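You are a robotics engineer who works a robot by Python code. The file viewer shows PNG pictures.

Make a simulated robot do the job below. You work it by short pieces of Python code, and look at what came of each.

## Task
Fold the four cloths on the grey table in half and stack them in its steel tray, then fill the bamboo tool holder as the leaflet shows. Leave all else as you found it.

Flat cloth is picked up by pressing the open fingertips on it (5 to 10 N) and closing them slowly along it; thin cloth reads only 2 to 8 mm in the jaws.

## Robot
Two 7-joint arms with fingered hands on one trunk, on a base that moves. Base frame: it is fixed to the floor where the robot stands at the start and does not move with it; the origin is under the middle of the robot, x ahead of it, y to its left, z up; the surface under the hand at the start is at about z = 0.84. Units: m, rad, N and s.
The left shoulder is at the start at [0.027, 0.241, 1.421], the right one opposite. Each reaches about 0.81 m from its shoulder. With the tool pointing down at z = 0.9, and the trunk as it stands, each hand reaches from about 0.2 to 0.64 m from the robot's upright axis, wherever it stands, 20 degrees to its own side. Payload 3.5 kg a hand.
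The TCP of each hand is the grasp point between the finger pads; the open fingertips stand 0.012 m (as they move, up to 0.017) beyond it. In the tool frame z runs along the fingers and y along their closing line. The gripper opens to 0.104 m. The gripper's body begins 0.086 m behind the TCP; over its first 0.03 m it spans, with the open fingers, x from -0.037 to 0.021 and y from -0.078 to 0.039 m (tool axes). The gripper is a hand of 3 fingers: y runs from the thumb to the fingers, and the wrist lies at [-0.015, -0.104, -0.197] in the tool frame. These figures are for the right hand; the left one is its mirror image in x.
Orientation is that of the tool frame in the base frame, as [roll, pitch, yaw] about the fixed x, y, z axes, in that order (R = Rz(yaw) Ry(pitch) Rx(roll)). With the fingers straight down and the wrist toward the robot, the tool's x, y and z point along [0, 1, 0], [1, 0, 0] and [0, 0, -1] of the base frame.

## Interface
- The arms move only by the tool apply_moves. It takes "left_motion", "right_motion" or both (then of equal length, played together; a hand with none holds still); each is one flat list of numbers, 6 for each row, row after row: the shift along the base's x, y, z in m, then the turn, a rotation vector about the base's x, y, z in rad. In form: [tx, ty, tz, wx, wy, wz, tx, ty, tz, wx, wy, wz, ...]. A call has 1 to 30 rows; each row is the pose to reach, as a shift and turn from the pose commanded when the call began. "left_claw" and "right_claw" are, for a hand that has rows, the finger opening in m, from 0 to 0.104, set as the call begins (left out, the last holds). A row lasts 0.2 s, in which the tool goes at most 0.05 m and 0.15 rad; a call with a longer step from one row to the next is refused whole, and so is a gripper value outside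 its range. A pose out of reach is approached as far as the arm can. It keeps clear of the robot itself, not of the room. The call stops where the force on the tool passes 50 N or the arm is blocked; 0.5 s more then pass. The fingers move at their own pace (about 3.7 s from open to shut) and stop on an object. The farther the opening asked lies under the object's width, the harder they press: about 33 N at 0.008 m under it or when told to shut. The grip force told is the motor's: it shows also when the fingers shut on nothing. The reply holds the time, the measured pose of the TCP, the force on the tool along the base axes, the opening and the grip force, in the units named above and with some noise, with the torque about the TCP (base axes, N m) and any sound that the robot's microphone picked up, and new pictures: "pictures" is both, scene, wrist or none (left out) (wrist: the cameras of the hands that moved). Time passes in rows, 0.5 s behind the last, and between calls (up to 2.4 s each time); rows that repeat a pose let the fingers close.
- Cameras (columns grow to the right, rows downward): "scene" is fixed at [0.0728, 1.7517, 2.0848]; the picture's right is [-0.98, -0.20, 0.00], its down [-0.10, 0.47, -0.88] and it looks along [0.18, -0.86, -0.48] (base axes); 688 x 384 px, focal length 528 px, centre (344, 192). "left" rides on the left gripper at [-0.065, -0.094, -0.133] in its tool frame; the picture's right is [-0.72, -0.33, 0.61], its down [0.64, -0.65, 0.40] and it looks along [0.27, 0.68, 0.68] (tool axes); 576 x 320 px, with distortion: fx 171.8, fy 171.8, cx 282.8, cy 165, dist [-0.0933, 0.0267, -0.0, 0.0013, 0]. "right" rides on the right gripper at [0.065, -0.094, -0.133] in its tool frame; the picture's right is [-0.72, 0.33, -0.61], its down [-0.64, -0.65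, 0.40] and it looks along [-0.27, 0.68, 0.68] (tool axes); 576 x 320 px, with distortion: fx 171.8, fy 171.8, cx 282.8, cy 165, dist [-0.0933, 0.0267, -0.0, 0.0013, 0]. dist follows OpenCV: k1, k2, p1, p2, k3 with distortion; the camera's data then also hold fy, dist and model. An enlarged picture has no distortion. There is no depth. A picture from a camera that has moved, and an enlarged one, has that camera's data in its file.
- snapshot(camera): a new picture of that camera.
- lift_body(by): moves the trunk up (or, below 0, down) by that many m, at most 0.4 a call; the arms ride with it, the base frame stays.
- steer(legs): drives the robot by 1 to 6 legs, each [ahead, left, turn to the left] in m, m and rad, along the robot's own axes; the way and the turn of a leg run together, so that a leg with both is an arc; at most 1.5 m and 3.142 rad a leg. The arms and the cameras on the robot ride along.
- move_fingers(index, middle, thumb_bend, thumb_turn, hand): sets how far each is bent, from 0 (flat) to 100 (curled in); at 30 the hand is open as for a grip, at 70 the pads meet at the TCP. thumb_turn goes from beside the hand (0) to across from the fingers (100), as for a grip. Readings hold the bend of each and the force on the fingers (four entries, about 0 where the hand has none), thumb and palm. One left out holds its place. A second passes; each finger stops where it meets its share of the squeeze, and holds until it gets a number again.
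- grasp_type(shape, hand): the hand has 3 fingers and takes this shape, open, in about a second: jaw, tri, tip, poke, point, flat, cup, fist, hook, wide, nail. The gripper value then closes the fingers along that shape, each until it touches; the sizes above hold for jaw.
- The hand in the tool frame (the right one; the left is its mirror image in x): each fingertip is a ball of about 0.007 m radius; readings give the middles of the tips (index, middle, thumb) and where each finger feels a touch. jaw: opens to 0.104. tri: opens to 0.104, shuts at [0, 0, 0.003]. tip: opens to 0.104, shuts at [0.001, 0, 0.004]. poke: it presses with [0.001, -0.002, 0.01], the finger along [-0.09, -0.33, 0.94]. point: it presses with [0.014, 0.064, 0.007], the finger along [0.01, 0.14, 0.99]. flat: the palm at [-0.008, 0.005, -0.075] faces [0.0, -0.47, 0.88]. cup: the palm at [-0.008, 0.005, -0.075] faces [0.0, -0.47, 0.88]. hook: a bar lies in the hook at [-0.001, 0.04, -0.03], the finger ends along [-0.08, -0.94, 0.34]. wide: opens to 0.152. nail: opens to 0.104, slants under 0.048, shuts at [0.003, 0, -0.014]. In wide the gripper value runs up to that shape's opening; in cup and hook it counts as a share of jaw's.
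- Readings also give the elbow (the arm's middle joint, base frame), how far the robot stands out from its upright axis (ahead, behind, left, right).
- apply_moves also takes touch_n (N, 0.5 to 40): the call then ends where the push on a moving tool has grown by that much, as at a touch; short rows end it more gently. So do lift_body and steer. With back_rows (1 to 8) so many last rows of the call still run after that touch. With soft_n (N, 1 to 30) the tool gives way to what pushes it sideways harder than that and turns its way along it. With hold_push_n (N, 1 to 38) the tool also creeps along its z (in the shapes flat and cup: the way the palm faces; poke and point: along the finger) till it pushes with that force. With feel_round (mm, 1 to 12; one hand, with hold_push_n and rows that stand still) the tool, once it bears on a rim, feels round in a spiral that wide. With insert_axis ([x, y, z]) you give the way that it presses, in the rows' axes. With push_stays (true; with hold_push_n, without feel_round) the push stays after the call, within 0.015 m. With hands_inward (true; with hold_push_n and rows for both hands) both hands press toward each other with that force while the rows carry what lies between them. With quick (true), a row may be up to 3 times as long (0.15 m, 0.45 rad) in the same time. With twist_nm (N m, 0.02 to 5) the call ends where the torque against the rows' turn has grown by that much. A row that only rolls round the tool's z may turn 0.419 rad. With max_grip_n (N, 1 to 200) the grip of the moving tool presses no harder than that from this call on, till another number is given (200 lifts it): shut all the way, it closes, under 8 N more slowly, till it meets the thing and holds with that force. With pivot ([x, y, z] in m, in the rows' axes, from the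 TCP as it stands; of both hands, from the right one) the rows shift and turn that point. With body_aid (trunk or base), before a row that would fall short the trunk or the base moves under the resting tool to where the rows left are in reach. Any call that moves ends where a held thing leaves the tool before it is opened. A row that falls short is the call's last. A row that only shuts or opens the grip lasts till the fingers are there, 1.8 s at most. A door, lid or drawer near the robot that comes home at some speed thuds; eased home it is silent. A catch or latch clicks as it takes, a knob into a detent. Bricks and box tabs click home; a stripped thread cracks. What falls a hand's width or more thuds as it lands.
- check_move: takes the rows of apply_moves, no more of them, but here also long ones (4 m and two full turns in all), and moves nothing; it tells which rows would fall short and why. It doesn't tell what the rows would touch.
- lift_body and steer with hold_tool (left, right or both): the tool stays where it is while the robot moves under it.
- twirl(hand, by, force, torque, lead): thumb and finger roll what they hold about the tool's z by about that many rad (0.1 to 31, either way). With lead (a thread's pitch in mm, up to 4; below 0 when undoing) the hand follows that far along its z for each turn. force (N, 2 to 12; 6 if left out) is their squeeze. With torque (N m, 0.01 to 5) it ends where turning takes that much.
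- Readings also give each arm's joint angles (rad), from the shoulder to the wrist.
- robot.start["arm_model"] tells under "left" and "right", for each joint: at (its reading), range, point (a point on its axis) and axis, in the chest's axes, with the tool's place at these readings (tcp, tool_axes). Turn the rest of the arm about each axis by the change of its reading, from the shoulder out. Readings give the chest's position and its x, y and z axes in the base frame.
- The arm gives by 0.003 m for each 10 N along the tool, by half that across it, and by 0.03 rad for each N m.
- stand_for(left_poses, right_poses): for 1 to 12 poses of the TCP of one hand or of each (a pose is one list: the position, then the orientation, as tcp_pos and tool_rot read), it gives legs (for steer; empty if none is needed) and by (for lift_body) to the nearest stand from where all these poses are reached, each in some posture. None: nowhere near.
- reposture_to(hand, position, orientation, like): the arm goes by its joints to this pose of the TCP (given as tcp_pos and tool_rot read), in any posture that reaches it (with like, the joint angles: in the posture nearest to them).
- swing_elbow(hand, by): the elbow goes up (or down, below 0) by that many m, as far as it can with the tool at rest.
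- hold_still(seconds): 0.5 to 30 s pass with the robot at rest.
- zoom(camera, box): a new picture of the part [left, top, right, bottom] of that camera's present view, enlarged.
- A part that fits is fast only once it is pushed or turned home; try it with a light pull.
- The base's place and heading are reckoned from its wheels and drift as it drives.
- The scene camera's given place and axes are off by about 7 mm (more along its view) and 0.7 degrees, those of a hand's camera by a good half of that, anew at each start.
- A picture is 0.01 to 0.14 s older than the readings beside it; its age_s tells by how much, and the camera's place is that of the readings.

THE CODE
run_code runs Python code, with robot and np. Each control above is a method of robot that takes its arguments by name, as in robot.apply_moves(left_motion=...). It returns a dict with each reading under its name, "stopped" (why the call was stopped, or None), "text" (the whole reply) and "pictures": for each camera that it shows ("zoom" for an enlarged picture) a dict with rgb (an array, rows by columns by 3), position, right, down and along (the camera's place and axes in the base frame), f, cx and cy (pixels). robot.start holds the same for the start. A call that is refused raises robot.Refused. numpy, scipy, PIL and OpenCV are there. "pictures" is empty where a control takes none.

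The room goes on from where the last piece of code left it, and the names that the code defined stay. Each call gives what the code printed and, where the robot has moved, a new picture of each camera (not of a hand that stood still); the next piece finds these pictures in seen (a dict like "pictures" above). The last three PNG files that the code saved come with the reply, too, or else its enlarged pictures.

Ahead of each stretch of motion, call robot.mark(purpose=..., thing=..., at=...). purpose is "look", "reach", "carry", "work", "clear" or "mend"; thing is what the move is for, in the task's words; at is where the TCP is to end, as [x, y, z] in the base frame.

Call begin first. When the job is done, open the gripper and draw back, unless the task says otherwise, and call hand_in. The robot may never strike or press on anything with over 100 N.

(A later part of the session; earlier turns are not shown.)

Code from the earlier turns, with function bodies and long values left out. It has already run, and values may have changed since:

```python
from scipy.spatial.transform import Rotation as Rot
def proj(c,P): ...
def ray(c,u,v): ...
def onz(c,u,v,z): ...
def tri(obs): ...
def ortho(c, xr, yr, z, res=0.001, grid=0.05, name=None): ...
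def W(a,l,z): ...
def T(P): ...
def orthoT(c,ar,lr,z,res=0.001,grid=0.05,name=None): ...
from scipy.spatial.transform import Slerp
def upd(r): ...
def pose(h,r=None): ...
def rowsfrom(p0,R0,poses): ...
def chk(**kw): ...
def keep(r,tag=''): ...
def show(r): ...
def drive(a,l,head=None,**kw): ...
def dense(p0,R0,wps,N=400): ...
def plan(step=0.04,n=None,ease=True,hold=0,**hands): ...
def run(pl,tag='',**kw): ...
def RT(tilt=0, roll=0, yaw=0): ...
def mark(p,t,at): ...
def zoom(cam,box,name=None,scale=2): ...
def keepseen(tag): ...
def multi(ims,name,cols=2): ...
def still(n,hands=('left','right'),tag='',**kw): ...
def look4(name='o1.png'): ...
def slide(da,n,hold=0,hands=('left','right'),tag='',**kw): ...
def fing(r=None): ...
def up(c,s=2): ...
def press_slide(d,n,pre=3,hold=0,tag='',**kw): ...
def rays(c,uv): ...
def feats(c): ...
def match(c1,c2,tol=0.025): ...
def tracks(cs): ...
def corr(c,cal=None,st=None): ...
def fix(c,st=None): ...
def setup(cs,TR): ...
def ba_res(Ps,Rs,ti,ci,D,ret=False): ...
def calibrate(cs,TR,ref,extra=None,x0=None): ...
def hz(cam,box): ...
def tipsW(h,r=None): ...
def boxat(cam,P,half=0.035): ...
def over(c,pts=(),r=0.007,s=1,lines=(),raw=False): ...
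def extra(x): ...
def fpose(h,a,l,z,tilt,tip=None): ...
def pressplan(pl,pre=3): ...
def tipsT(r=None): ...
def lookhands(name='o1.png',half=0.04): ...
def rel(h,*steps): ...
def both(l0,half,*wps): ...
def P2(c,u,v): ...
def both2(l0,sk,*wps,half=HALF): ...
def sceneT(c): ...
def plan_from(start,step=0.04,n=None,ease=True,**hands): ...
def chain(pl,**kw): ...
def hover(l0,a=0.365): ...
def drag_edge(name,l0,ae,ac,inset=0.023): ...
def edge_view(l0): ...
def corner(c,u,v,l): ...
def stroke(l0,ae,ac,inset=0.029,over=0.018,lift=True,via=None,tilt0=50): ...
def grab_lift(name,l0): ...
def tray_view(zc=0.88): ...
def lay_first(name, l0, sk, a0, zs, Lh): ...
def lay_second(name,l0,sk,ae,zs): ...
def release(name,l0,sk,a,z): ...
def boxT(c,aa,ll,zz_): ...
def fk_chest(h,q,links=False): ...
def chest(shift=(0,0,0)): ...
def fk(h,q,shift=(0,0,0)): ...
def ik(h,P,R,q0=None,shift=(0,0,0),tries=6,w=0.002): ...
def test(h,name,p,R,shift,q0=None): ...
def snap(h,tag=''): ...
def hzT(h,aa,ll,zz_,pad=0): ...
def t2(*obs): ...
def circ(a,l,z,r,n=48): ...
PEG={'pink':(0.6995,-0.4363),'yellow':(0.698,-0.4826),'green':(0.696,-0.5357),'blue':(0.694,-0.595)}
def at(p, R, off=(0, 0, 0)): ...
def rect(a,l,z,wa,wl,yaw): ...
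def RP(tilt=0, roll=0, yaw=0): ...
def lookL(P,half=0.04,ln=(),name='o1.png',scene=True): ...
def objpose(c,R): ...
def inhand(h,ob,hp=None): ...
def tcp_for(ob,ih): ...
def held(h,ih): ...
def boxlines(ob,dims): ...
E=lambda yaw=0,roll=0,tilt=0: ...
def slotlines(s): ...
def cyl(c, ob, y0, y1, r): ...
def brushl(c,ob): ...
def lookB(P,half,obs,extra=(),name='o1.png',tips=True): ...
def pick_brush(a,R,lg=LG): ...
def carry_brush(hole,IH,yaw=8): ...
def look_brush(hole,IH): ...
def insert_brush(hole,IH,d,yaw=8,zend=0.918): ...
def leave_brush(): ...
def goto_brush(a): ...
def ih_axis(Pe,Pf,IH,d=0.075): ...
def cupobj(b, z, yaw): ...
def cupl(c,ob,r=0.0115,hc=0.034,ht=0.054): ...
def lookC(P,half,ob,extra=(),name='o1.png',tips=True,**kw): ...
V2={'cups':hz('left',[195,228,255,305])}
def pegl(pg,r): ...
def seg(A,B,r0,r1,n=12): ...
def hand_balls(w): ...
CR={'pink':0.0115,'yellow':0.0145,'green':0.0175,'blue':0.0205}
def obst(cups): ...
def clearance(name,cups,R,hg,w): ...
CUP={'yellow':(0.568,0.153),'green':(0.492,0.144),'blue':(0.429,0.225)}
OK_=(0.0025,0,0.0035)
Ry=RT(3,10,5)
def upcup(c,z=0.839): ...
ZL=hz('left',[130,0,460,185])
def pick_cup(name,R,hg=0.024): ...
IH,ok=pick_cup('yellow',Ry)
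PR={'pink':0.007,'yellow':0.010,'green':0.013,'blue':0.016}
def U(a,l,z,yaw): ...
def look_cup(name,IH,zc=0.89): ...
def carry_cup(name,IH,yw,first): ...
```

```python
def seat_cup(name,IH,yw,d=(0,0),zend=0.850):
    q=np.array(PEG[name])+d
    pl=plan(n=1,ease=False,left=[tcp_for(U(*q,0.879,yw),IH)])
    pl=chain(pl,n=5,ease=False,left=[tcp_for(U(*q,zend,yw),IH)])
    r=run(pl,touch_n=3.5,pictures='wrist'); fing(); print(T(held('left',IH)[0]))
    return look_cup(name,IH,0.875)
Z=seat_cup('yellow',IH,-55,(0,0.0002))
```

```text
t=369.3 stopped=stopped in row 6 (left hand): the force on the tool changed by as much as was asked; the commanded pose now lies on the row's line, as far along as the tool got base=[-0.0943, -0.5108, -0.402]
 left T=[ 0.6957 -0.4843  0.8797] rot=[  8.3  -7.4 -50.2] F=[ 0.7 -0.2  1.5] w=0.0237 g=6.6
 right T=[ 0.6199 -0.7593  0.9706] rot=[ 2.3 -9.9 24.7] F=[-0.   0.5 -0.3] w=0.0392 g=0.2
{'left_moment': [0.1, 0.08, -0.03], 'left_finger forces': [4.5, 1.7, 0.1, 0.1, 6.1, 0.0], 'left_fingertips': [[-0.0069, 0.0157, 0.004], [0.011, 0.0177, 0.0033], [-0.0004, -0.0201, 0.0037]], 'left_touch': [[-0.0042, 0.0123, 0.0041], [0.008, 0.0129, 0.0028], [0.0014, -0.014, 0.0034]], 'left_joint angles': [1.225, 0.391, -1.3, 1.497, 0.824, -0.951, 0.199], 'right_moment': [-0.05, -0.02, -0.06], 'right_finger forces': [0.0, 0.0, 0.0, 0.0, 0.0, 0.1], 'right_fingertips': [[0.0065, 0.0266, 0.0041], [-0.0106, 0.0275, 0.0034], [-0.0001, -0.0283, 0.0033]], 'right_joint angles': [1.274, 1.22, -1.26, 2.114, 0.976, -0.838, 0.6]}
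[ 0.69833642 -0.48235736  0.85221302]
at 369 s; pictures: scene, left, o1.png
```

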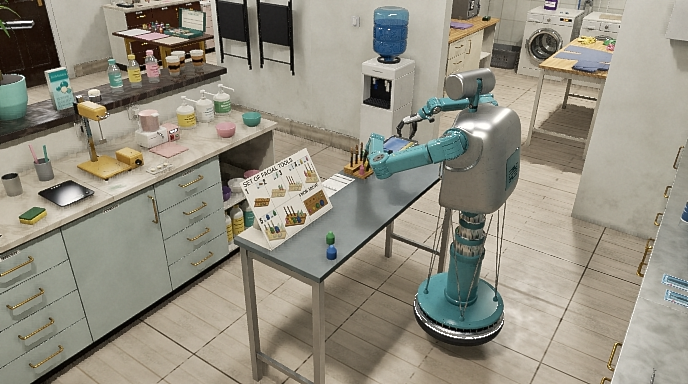

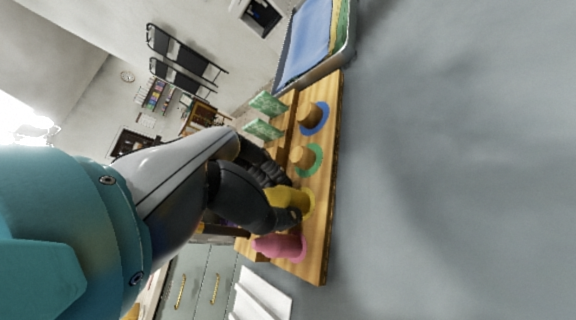

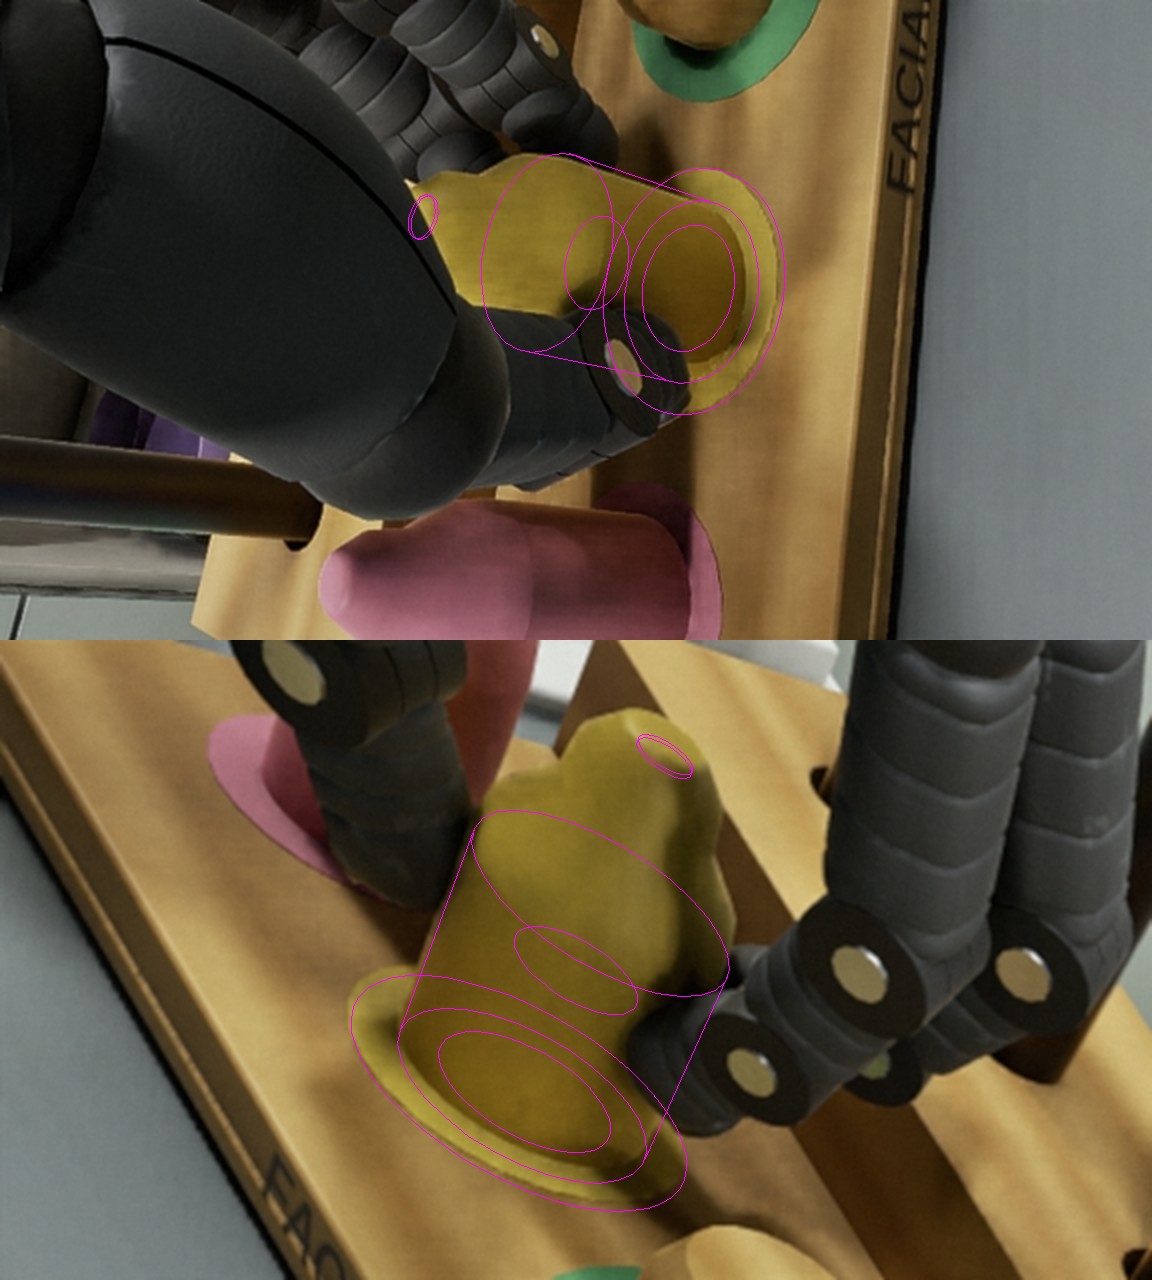

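```python
def leave_cup(name):
    p,R=pose('left'); mark('clear',name+' cup',p+W(-0.004,0,0.05))
    return run({'left':[(p,R),(p,R),(p+W(0,0,0.008),R),(p+W(-0.001,0,0.026),R),(p+W(-0.004,0,0.05),R)]},left_claw=2*CR[name]+0.007)
def goto_cup(name,R,claw):
    c=CUP[name]; mark('reach',name+' cup',at((*c,0.863),R,OK_)[0])
    p,R0=pose('left'); t=T(p); Rm=Slerp([0,1],Rot.concatenate([R0,R]))
    pl=plan(step=0.042,left=[(W(t[0]-0.07,t[1]+0.06,0.965),Rm(0.15)),(W(0.52,-0.15,0.975),Rm(0.6)),(W(c[0],c[1]-0.05,0.955),Rm(0.95)),at((*c,0.922),R,OK_)])
    print(len(pl['left'])); rr=chk(**pl)
    r=run(pl,left_claw=claw,pictures='wrist'); tipsT()
    z=hz('left',boxat('left',W(*c,0.865),0.04)); V2[name]=z
    over(z,lines=cupl(z,upcup(c),CR[name],0.031,0.053),s=2).save('o1.png')
    zr=hzT('right',(0.67,0.79),(-0.62,-0.42),(0.85,0.95)); up(zr,2).save('o2.png')
leave_cup('yellow')
Rg=RT(5,12,5)
goto_cup('green',Rg,0.050)
V2['b']=hz('left',boxat('left',W(0.43,0.232,0.865),0.04)); up(V2['b'],2).save('o3.png')
```

```text
t=371.8 stopped=None base=[-0.0943, -0.5109, -0.402]
 left T=[ 0.6912 -0.4841  0.93  ] rot=[  8.3  -7.4 -50.2] F=[ 0.7 -0.7 -0.5] w=0.0352 g=0.1
 right T=[ 0.62   -0.7593  0.9706] rot=[ 2.3 -9.9 24.7] F=[-0.1  0.4 -0.3] w=0.0392 g=0.1
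19
every row is in reach
left fingertips at the last pose, as now bent (base frame): [[0.534, -0.065, 0.921], [0.54, -0.049, 0.925], [0.488, -0.043, 0.919]]
t=376.0 stopped=None base=[-0.0943, -0.5109, -0.402]
 left T=[0.4935 0.1482 0.9243] rot=[11.9 -4.4  4.4] F=[ 0.3 -0.9  0.7] w=0.0496 g=0.0
 right T=[ 0.62   -0.7595  0.9707] rot=[ 2.3 -9.9 24.7] F=[ 0.   0.4 -0.1] w=0.0392 g=0.0
left [[0.5261, 0.145, 0.9221], [0.5252, 0.1624, 0.9252], [0.461, 0.1474, 0.9183]]
right [[0.6417, -0.7423, 0.9713], [0.6495, -0.7575, 0.9722], [0.5952, -0.771, 0.9625]]
at 376 s; pictures: scene, left, o1.png, o2.png, o3.png
```

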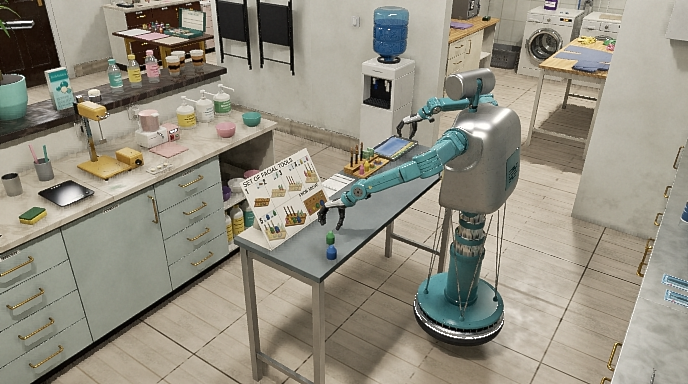

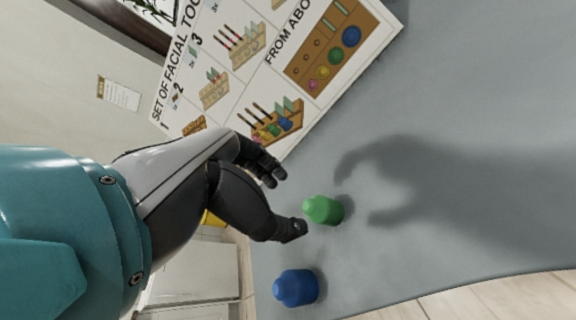

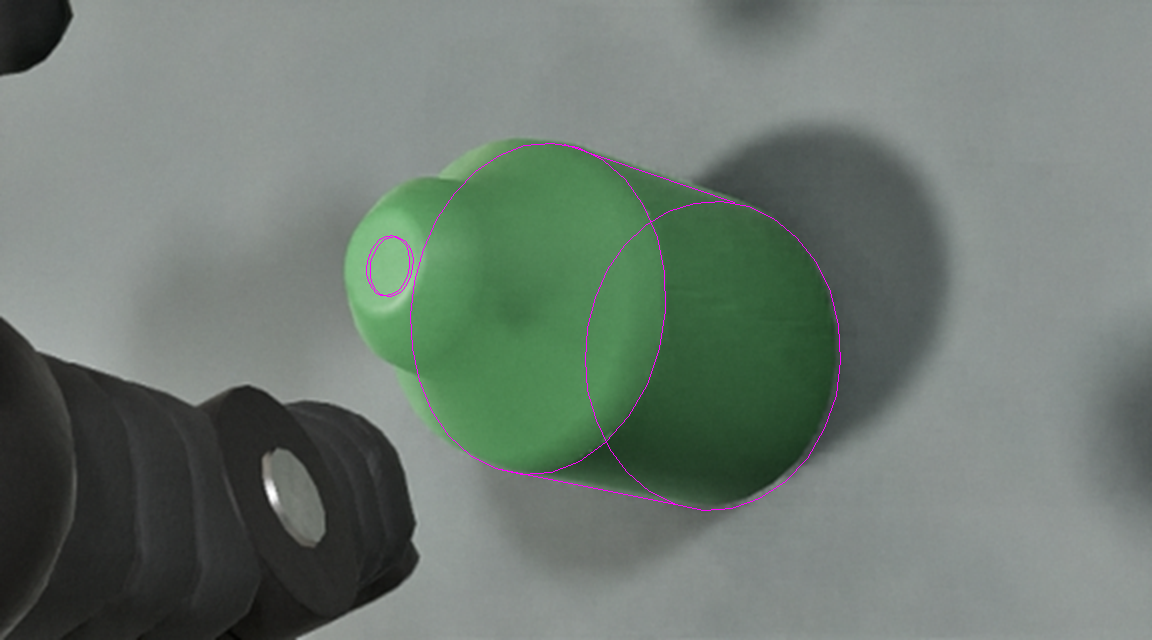

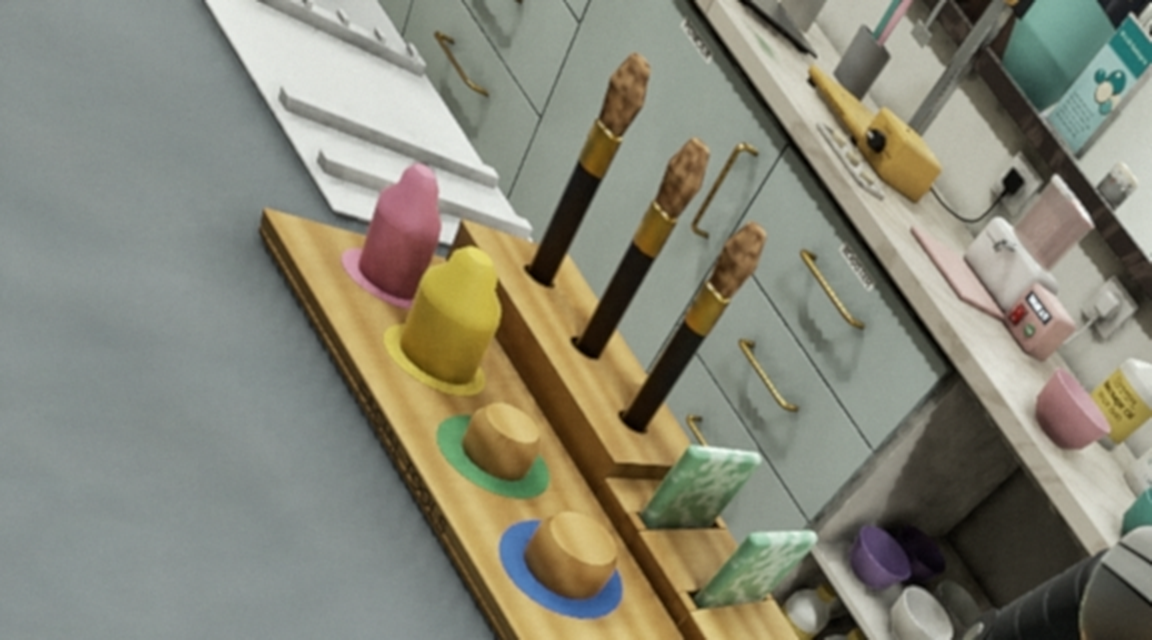

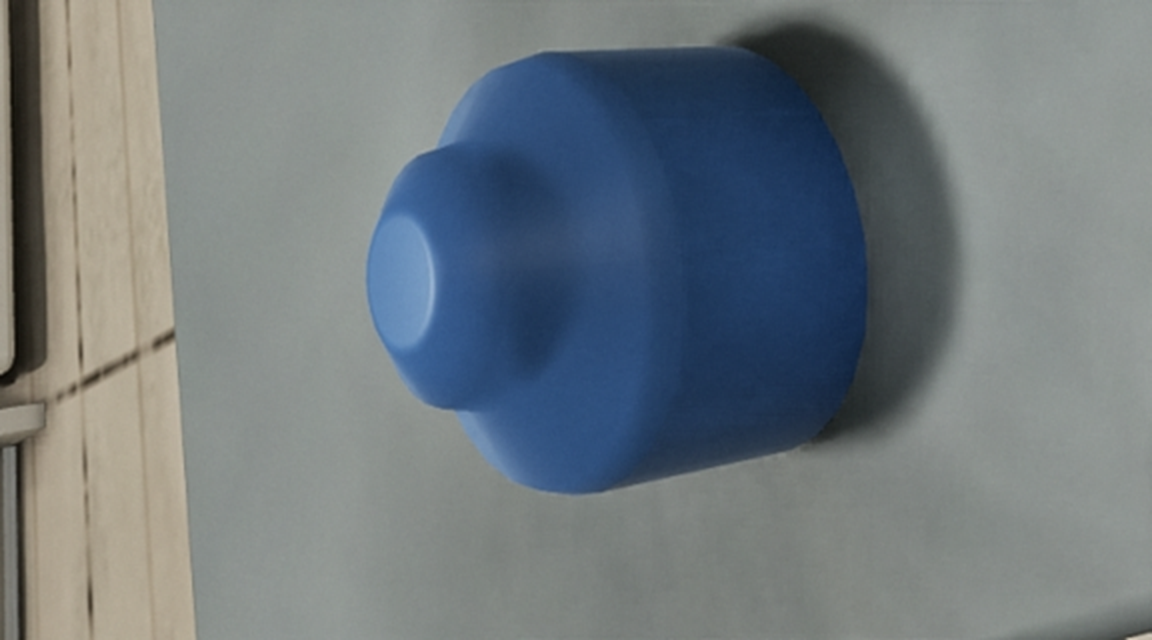

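```python
CUP['blue']=tuple(T(onz(fix(V2['b']),402/2,279/2,0.8923))[:2]); print(CUP['blue'])
IH,ok=pick_cup('green',Rg,0.023); print(ok)
if ok: Z=carry_cup('green',IH,-56,(0.50,0.09,0.92))
```

```text
(np.float64(0.43197315912012596), np.float64(0.2343962879975367))
t=377.7 stopped=None base=[-0.0943, -0.5108, -0.402]
 left T=[0.493  0.1486 0.8648] rot=[12.2 -4.2  4.3] F=[-0.3 -0.8  1.1] w=0.0496 g=0.1
 right T=[ 0.62   -0.7592  0.9707] rot=[ 2.3 -9.9 24.7] F=[-0.1  0.4 -0.2] w=0.0392 g=0.0
left [[0.5255, 0.1453, 0.8624], [0.5246, 0.1626, 0.8657], [0.4604, 0.1478, 0.8589]]
right [[0.6417, -0.7421, 0.9713], [0.6496, -0.7573, 0.9722], [0.5952, -0.7707, 0.9625]]
t=379.4 stopped=None base=[-0.0943, -0.5108, -0.402]
 left T=[0.4931 0.1486 0.8649] rot=[12.2 -4.2  4.3] F=[-0.5 -0.7  1.2] w=0.0300 g=8.1
 right T=[ 0.62   -0.7592  0.9707] rot=[ 2.3 -9.9 24.7] F=[ 0.2  0.3 -0.1] w=0.0392 g=0.0
left [[0.5149, 0.1455, 0.8625], [0.5135, 0.1621, 0.8639], [0.4715, 0.1471, 0.8593]]
right [[0.6417, -0.7421, 0.9713], [0.6496, -0.7573, 0.9722], [0.5952, -0.7707, 0.9625]]
{'left_moment': [0.1, 0.02, 0.03], 'left_finger forces': [4.1, 2.5, 0.0, 0.0, 6.6, 0.0], 'left_fingertips': [[-0.0053, 0.0213, 0.0031], [0.0113, 0.0211, 0.0052], [-0.0009, -0.022, 0.0038]], 'left_touch': [[-0.0056, 0.0161, 0.0039], [0.0105, 0.0165, 0.0032], [0.0013, -0.0167, 0.0025]], 'left_joint angles': [0.831, 1.766, -1.405, 1.569, 1.421, -0.141, 0.08], 'right_moment': [-0.01, 0.02, -0.03], 'right_finger forces': [0.0, 0.0, 0.1, 0.0, 0.1, 0.0], 'right_fingertips': [[0.0065, 0.0266, 0.0041], [-0.0106, 0.0275, 0.0034], [-0.0001, -0.0283, 0.0033]], 'right_joint angles': [1.276, 1.222, -1.258, 2.115, 0.977, -0.84, 0.6]}
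t=380.5 stopped=None base=[-0.0943, -0.5109, -0.402]
 left T=[0.493  0.1459 0.9049] rot=[12.3 -4.2  4.3] F=[-0.3 -0.7  0.1] w=0.0300 g=7.9
 right T=[ 0.62   -0.7593  0.9706] rot=[ 2.3 -9.9 24.7] F=[-0.   0.5 -0.1] w=0.0392 g=0.0
{'left_moment': [0.07, -0.03, 0.0], 'left_finger forces': [4.2, 2.3, 0.0, 0.0, 6.6, 0.1], 'left_fingertips': [[-0.0056, 0.0209, 0.0037], [0.0113, 0.0211, 0.0052], [-0.0009, -0.022, 0.0038]], 'left_touch': [[-0.0047, 0.0151, 0.0042], [0.0098, 0.0157, 0.003], [0.0011, -0.0166, 0.0033]], 'left_joint angles': [0.846, 1.847, -1.332, 1.642, 1.52, -0.229, -0.003], 'right_moment': [-0.05, 0.03, -0.06], 'right_finger forces': [0.0, 0.1, 0.1, 0.0, 0.0, 0.0], 'right_fingertips': [[0.0065, 0.0266, 0.0041], [-0.0106, 0.0275, 0.0034], [-0.0001, -0.0283, 0.0033]], 'right_joint angles': [1.276, 1.222, -1.258, 2.115, 0.977, -0.838, 0.6]}
True
22
every row is in reach
left fingertips at the last pose, as now bent (base frame): [[0.434, -0.783, 0.908], [0.45, -0.779, 0.911], [0.427, -0.741, 0.906]]
t=385.5 stopped=None base=[-0.0943, -0.5108, -0.402]
 left T=[ 0.6931 -0.5376  0.9109] rot=[  9.3 -10.  -51.2] F=[ 0.9 -0.2  0.2] w=0.0300 g=7.8
 right T=[ 0.62   -0.7592  0.9707] rot=[ 2.3 -9.9 24.7] F=[ 0.6 -0.6 -0.1] w=0.0392 g=0.1
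{'left_moment': [0.11, 0.12, -0.04], 'left_finger forces': [4.2, 2.3, 0.0, 0.1, 6.5, 0.0], 'left_fingertips': [[-0.0056, 0.0209, 0.0037], [0.0113, 0.0211, 0.0052], [-0.0009, -0.022, 0.0038]], 'left_touch': [[-0.0053, 0.0159, 0.0039], [0.0101, 0.016, 0.003], [0.0007, -0.0172, 0.0026]], 'left_joint angles': [1.269, 0.267, -1.297, 1.482, 0.752, -1.012, 0.264], 'right_moment': [0.12, 0.02, 0.07], 'right_finger forces': [0.0, 0.1, 0.0, 0.0, 0.0, 0.0], 'right_fingertips': [[0.0065, 0.0266, 0.0041], [-0.0106, 0.0275, 0.0034], [-0.0001, -0.0283, 0.0033]], 'right_joint angles': [1.272, 1.22, -1.26, 2.114, 0.974, -0.836, 0.6]}
[ 0.6960128  -0.53597104  0.8850148 ]
at 385 s; pictures: scene, left, o1.png
```

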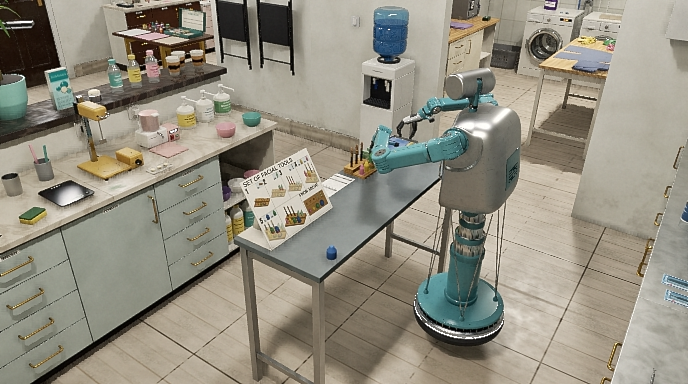

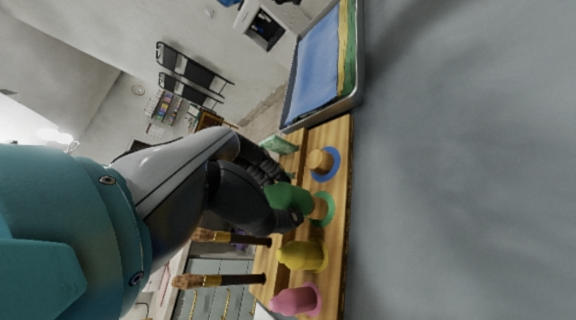

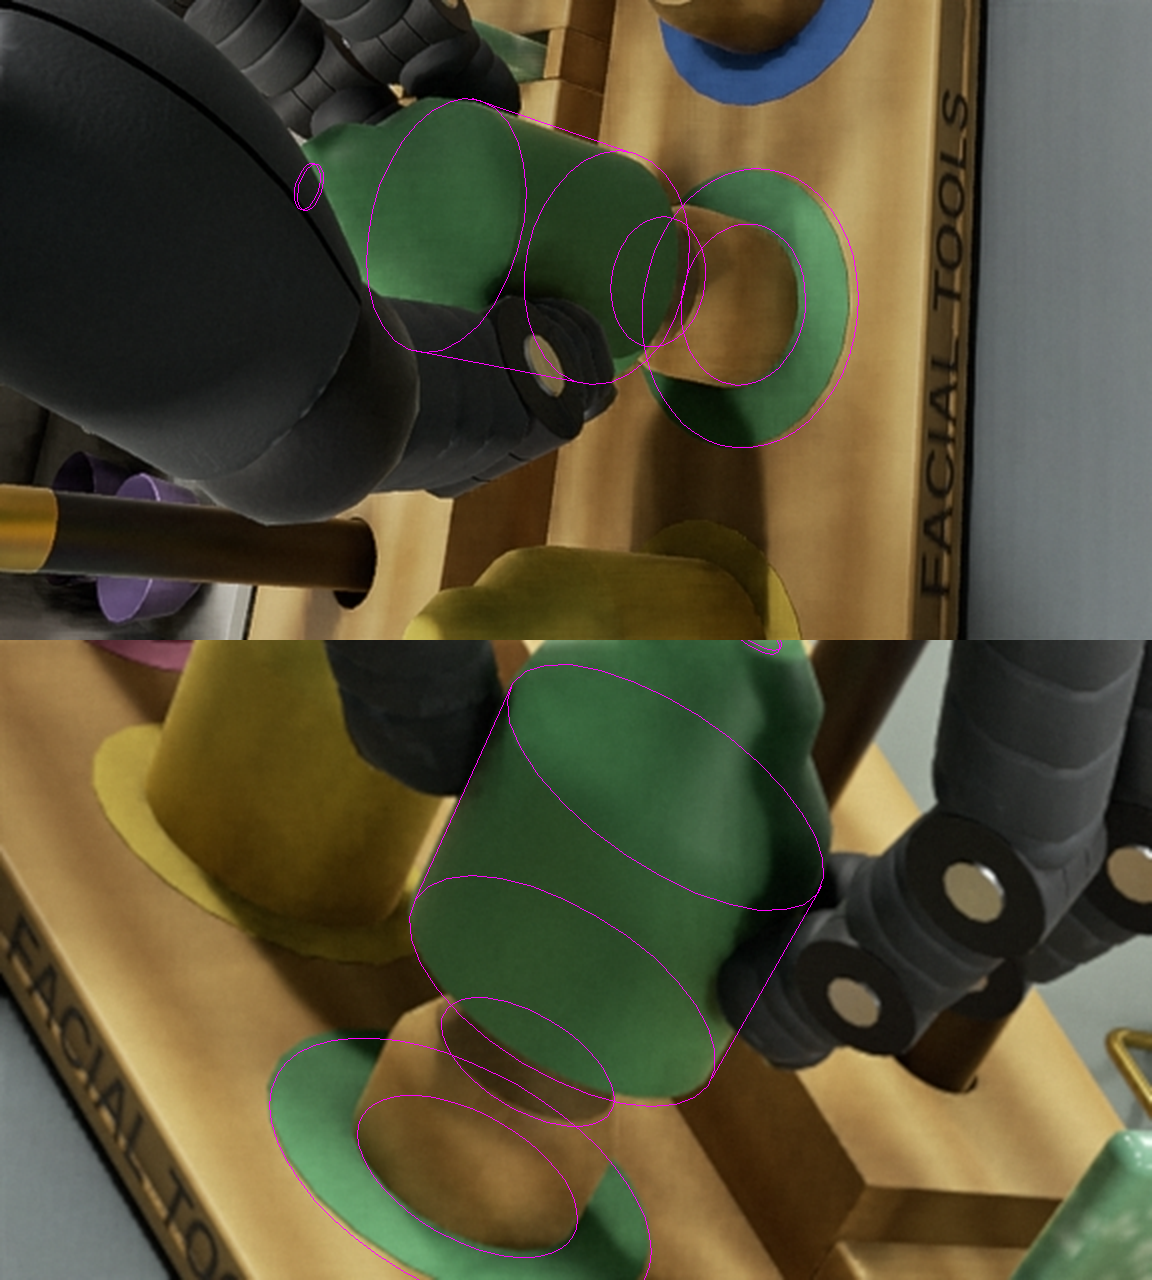

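```python
Z=seat_cup('green',IH,-56,(0.0002,0.0),zend=0.8505)
```

```text
t=387.7 stopped=stopped in row 6 (left hand): the force on the tool changed by as much as was asked; the commanded pose now lies on the row's line, as far along as the tool got base=[-0.0943, -0.5108, -0.402]
 left T=[ 0.6938 -0.5374  0.8791] rot=[  8.8  -9.8 -51.2] F=[ 0.7 -0.   1.6] w=0.0278 g=8.6
 right T=[ 0.6198 -0.7593  0.9707] rot=[ 2.3 -9.9 24.7] F=[ 0.7 -0.6  0.2] w=0.0392 g=0.0
{'left_moment': [0.11, 0.1, -0.05], 'left_finger forces': [4.6, 2.3, 0.1, 0.1, 6.7, 0.0], 'left_fingertips': [[-0.0056, 0.0209, 0.0037], [0.0108, 0.0213, 0.0026], [0.0005, -0.0219, 0.003]], 'left_touch': [[-0.0042, 0.0145, 0.0042], [0.0101, 0.0149, 0.0033], [0.0009, -0.0176, 0.0034]], 'left_joint angles': [1.232, 0.26, -1.332, 1.429, 0.73, -0.939, 0.265], 'right_moment': [0.12, 0.06, 0.07], 'right_finger forces': [0.0, 0.0, 0.0, 0.0, 0.0, 0.1], 'right_fingertips': [[0.0065, 0.0266, 0.0041], [-0.0106, 0.0275, 0.0034], [-0.0001, -0.0283, 0.0033]], 'right_joint angles': [1.274, 1.22, -1.258, 2.115, 0.976, -0.838, 0.6]}
[ 0.69651494 -0.53593849  0.85318636]
at 388 s; pictures: scene, left, o1.png
```

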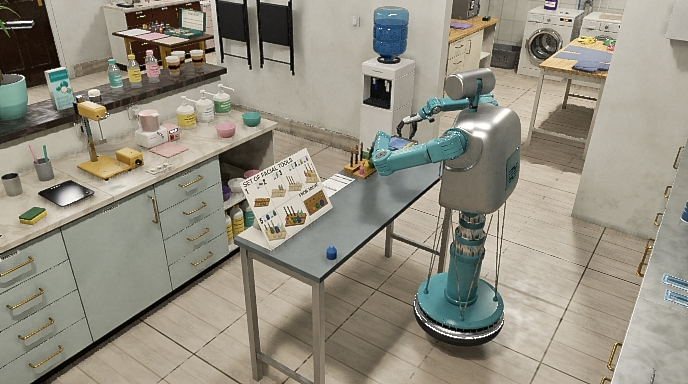

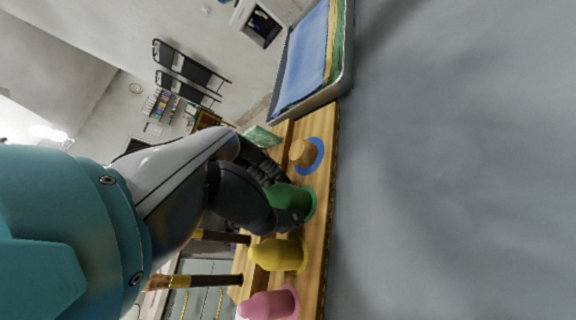

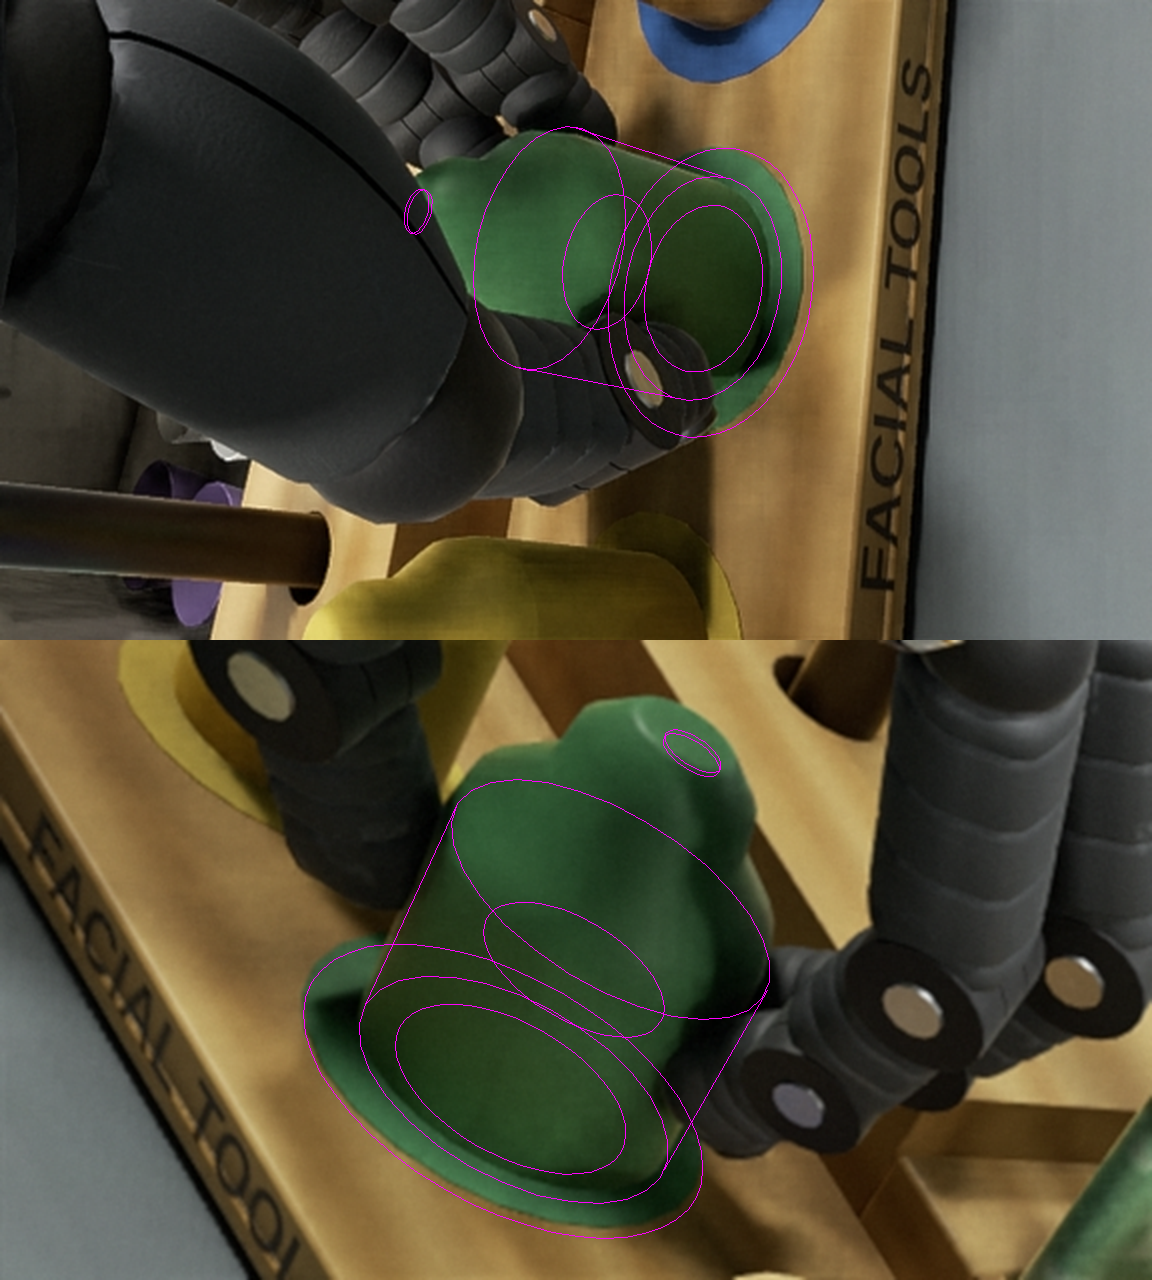

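```python
leave_cup('green')
Rbl=RT(4,15,20)
goto_cup('blue',Rbl,0.057)
```

```text
t=390.0 stopped=None base=[-0.0943, -0.5108, -0.402]
 left T=[ 0.6899 -0.5367  0.9281] rot=[  9.1  -9.5 -51.3] F=[ 0.7 -0.3 -0.6] w=0.0407 g=0.1
 right T=[ 0.62   -0.7593  0.9706] rot=[ 2.3 -9.9 24.7] F=[ 0.6 -0.7  0.5] w=0.0392 g=0.1
23
every row is in reach
left fingertips at the last pose, as now bent (base frame): [[0.516, 0.041, 0.922], [0.516, 0.057, 0.926], [0.459, 0.05, 0.92]]
t=395.3 stopped=None base=[-0.0943, -0.5109, -0.402]
 left T=[0.4324 0.2307 0.9249] rot=[15.4 -1.7 19.4] F=[-0.7 -0.8  1. ] w=0.0559 g=0.1
 right T=[ 0.6199 -0.7594  0.9706] rot=[ 2.3 -9.9 24.7] F=[ 0.4 -0.1  0. ] w=0.0392 g=0.1
left [[0.4671, 0.2382, 0.9217], [0.4616, 0.2529, 0.9271], [0.3974, 0.2192, 0.9199]]
right [[0.6416, -0.7422, 0.9712], [0.6495, -0.7574, 0.9721], [0.5952, -0.7709, 0.9624]]
at 395 s; pictures: scene, left, o1.png, o2.png
```

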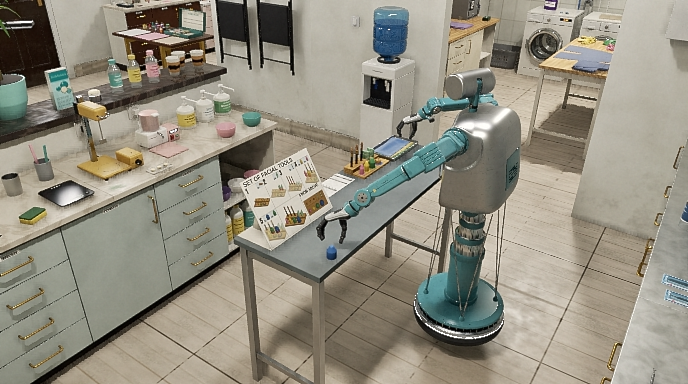

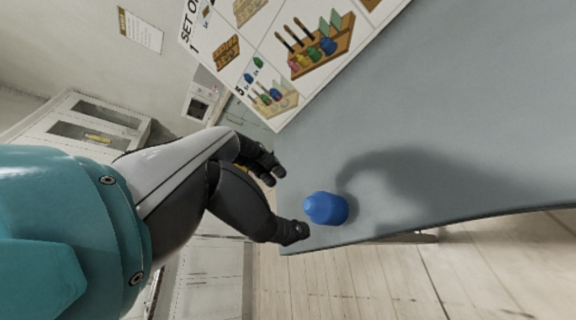

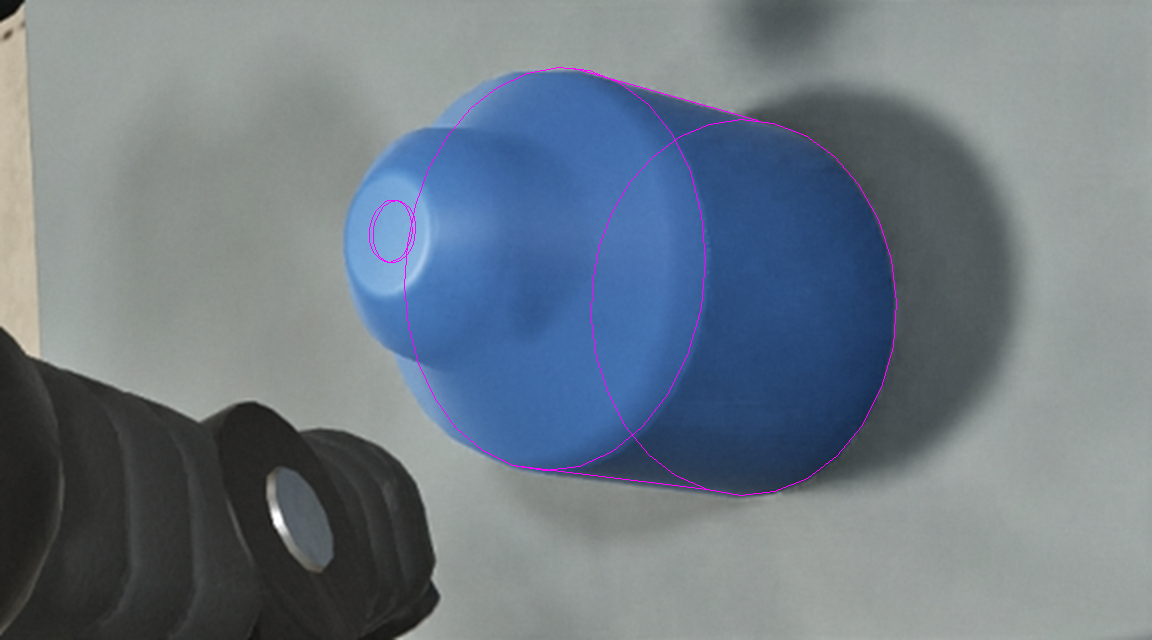

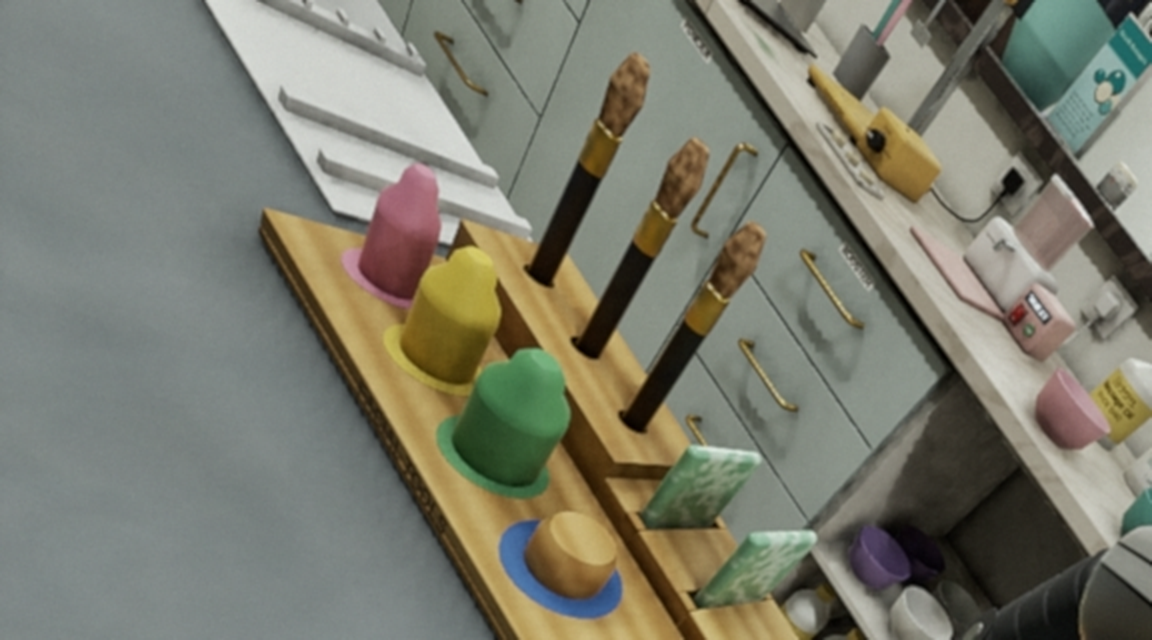

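```python
IH,ok=pick_cup('blue',Rbl,0.023); print(ok)
if ok: Z=carry_cup('blue',IH,-82,(0.445,0.16,0.92))
```

```text
t=396.8 stopped=None base=[-0.0943, -0.5108, -0.402]
 left T=[0.4328 0.2313 0.8646] rot=[15.7 -1.1 19.2] F=[-0.8 -0.7  1.1] w=0.0559 g=0.0
 right T=[ 0.62   -0.7592  0.9707] rot=[ 2.3 -9.9 24.7] F=[ 0.5 -0.3 -0.3] w=0.0392 g=0.0
left [[0.4674, 0.2387, 0.8611], [0.4619, 0.2534, 0.8666], [0.3977, 0.2199, 0.86]]
right [[0.6417, -0.7421, 0.9713], [0.6496, -0.7573, 0.9722], [0.5952, -0.7707, 0.9625]]
t=398.8 stopped=None base=[-0.0943, -0.5108, -0.402]
 left T=[0.4327 0.2314 0.8649] rot=[15.7 -1.1 19.3] F=[-0.7 -0.6  1.1] w=0.0348 g=8.1
 right T=[ 0.62   -0.7592  0.9707] rot=[ 2.3 -9.9 24.7] F=[ 0.6 -0.3 -0.2] w=0.0392 g=0.1
left [[0.456, 0.2343, 0.8608], [0.4512, 0.2499, 0.8655], [0.4091, 0.2245, 0.8607]]
right [[0.6417, -0.7421, 0.9713], [0.6496, -0.7573, 0.9722], [0.5952, -0.7707, 0.9625]]
{'left_moment': [0.04, -0.01, -0.03], 'left_finger forces': [4.7, 2.7, 0.1, 0.0, 7.6, 0.0], 'left_fingertips': [[-0.0061, 0.0227, 0.0041], [0.0109, 0.0235, 0.0039], [0.0004, -0.0248, 0.0028]], 'left_touch': [[-0.0053, 0.0192, 0.0046], [0.01, 0.0189, 0.0027], [0.0009, -0.02, 0.0026]], 'left_joint angles': [0.846, 1.803, -1.52, 1.433, 1.108, -0.131, 0.538], 'right_moment': [0.08, 0.03, 0.04], 'right_finger forces': [0.0, 0.1, 0.0, 0.0, 0.1, 0.0], 'right_fingertips': [[0.0065, 0.0266, 0.0041], [-0.0106, 0.0275, 0.0034], [-0.0001, -0.0283, 0.0033]], 'right_joint angles': [1.274, 1.22, -1.26, 2.114, 0.974, -0.836, 0.6]}
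t=399.9 stopped=None base=[-0.0943, -0.5109, -0.402]
 left T=[0.4335 0.2282 0.9048] rot=[15.7 -1.1 19.2] F=[-0.7 -0.8  0.2] w=0.0348 g=8.4
 right T=[ 0.62   -0.7592  0.9706] rot=[ 2.3 -9.9 24.7] F=[ 0.4 -0.2 -0.2] w=0.0392 g=0.1
{'left_moment': [0.07, -0.06, -0.04], 'left_finger forces': [4.6, 2.8, 0.0, 0.0, 7.6, 0.1], 'left_fingertips': [[-0.0061, 0.0227, 0.0041], [0.0109, 0.0235, 0.0039], [0.0004, -0.0248, 0.0028]], 'left_touch': [[-0.0048, 0.0187, 0.0048], [0.0103, 0.0181, 0.0032], [0.0003, -0.0197, 0.0044]], 'left_joint angles': [0.717, 1.897, -1.358, 1.511, 1.319, -0.168, 0.367], 'right_moment': [0.05, 0.02, 0.04], 'right_finger forces': [0.0, 0.0, 0.1, 0.0, 0.1, 0.0], 'right_fingertips': [[0.0065, 0.0266, 0.0041], [-0.0106, 0.0275, 0.0034], [-0.0001, -0.0283, 0.0033]], 'right_joint angles': [1.274, 1.22, -1.26, 2.114, 0.974, -0.836, 0.6]}
True
25
every row is in reach
left fingertips at the last pose, as now bent (base frame): [[0.405, -0.839, 0.907], [0.422, -0.838, 0.912], [0.407, -0.791, 0.907]]
t=405.4 stopped=None base=[-0.0943, -0.5108, -0.402]
 left T=[ 0.6903 -0.5965  0.9114] rot=[ 11.3 -11.7 -62.1] F=[ 0.9 -0.1 -0.1] w=0.0344 g=8.4
 right T=[ 0.62   -0.7592  0.9707] rot=[ 2.3 -9.9 24.7] F=[ 0.8 -0.  -0.4] w=0.0392 g=0.2
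{'left_moment': [0.06, 0.09, -0.06], 'left_finger forces': [5.0, 3.0, 0.0, 0.0, 7.7, 0.1], 'left_fingertips': [[-0.0062, 0.0238, 0.0037], [0.0109, 0.0235, 0.0039], [0.0004, -0.0248, 0.0028]], 'left_touch': [[-0.0039, 0.0191, 0.0046], [0.0099, 0.0192, 0.0024], [0.0002, -0.0197, 0.0037]], 'left_joint angles': [1.293, 0.105, -1.306, 1.312, 0.833, -0.958, 0.038], 'right_moment': [0.05, 0.05, 0.04], 'right_finger forces': [0.0, 0.0, 0.0, 0.1, 0.0, 0.0], 'right_fingertips': [[0.0065, 0.0266, 0.0041], [-0.0106, 0.0275, 0.0034], [-0.0001, -0.0283, 0.0033]], 'right_joint angles': [1.274, 1.22, -1.26, 2.114, 0.976, -0.838, 0.6]}
[ 0.69309135 -0.59553176  0.88548626]
at 405 s; pictures: scene, left, o1.png
```

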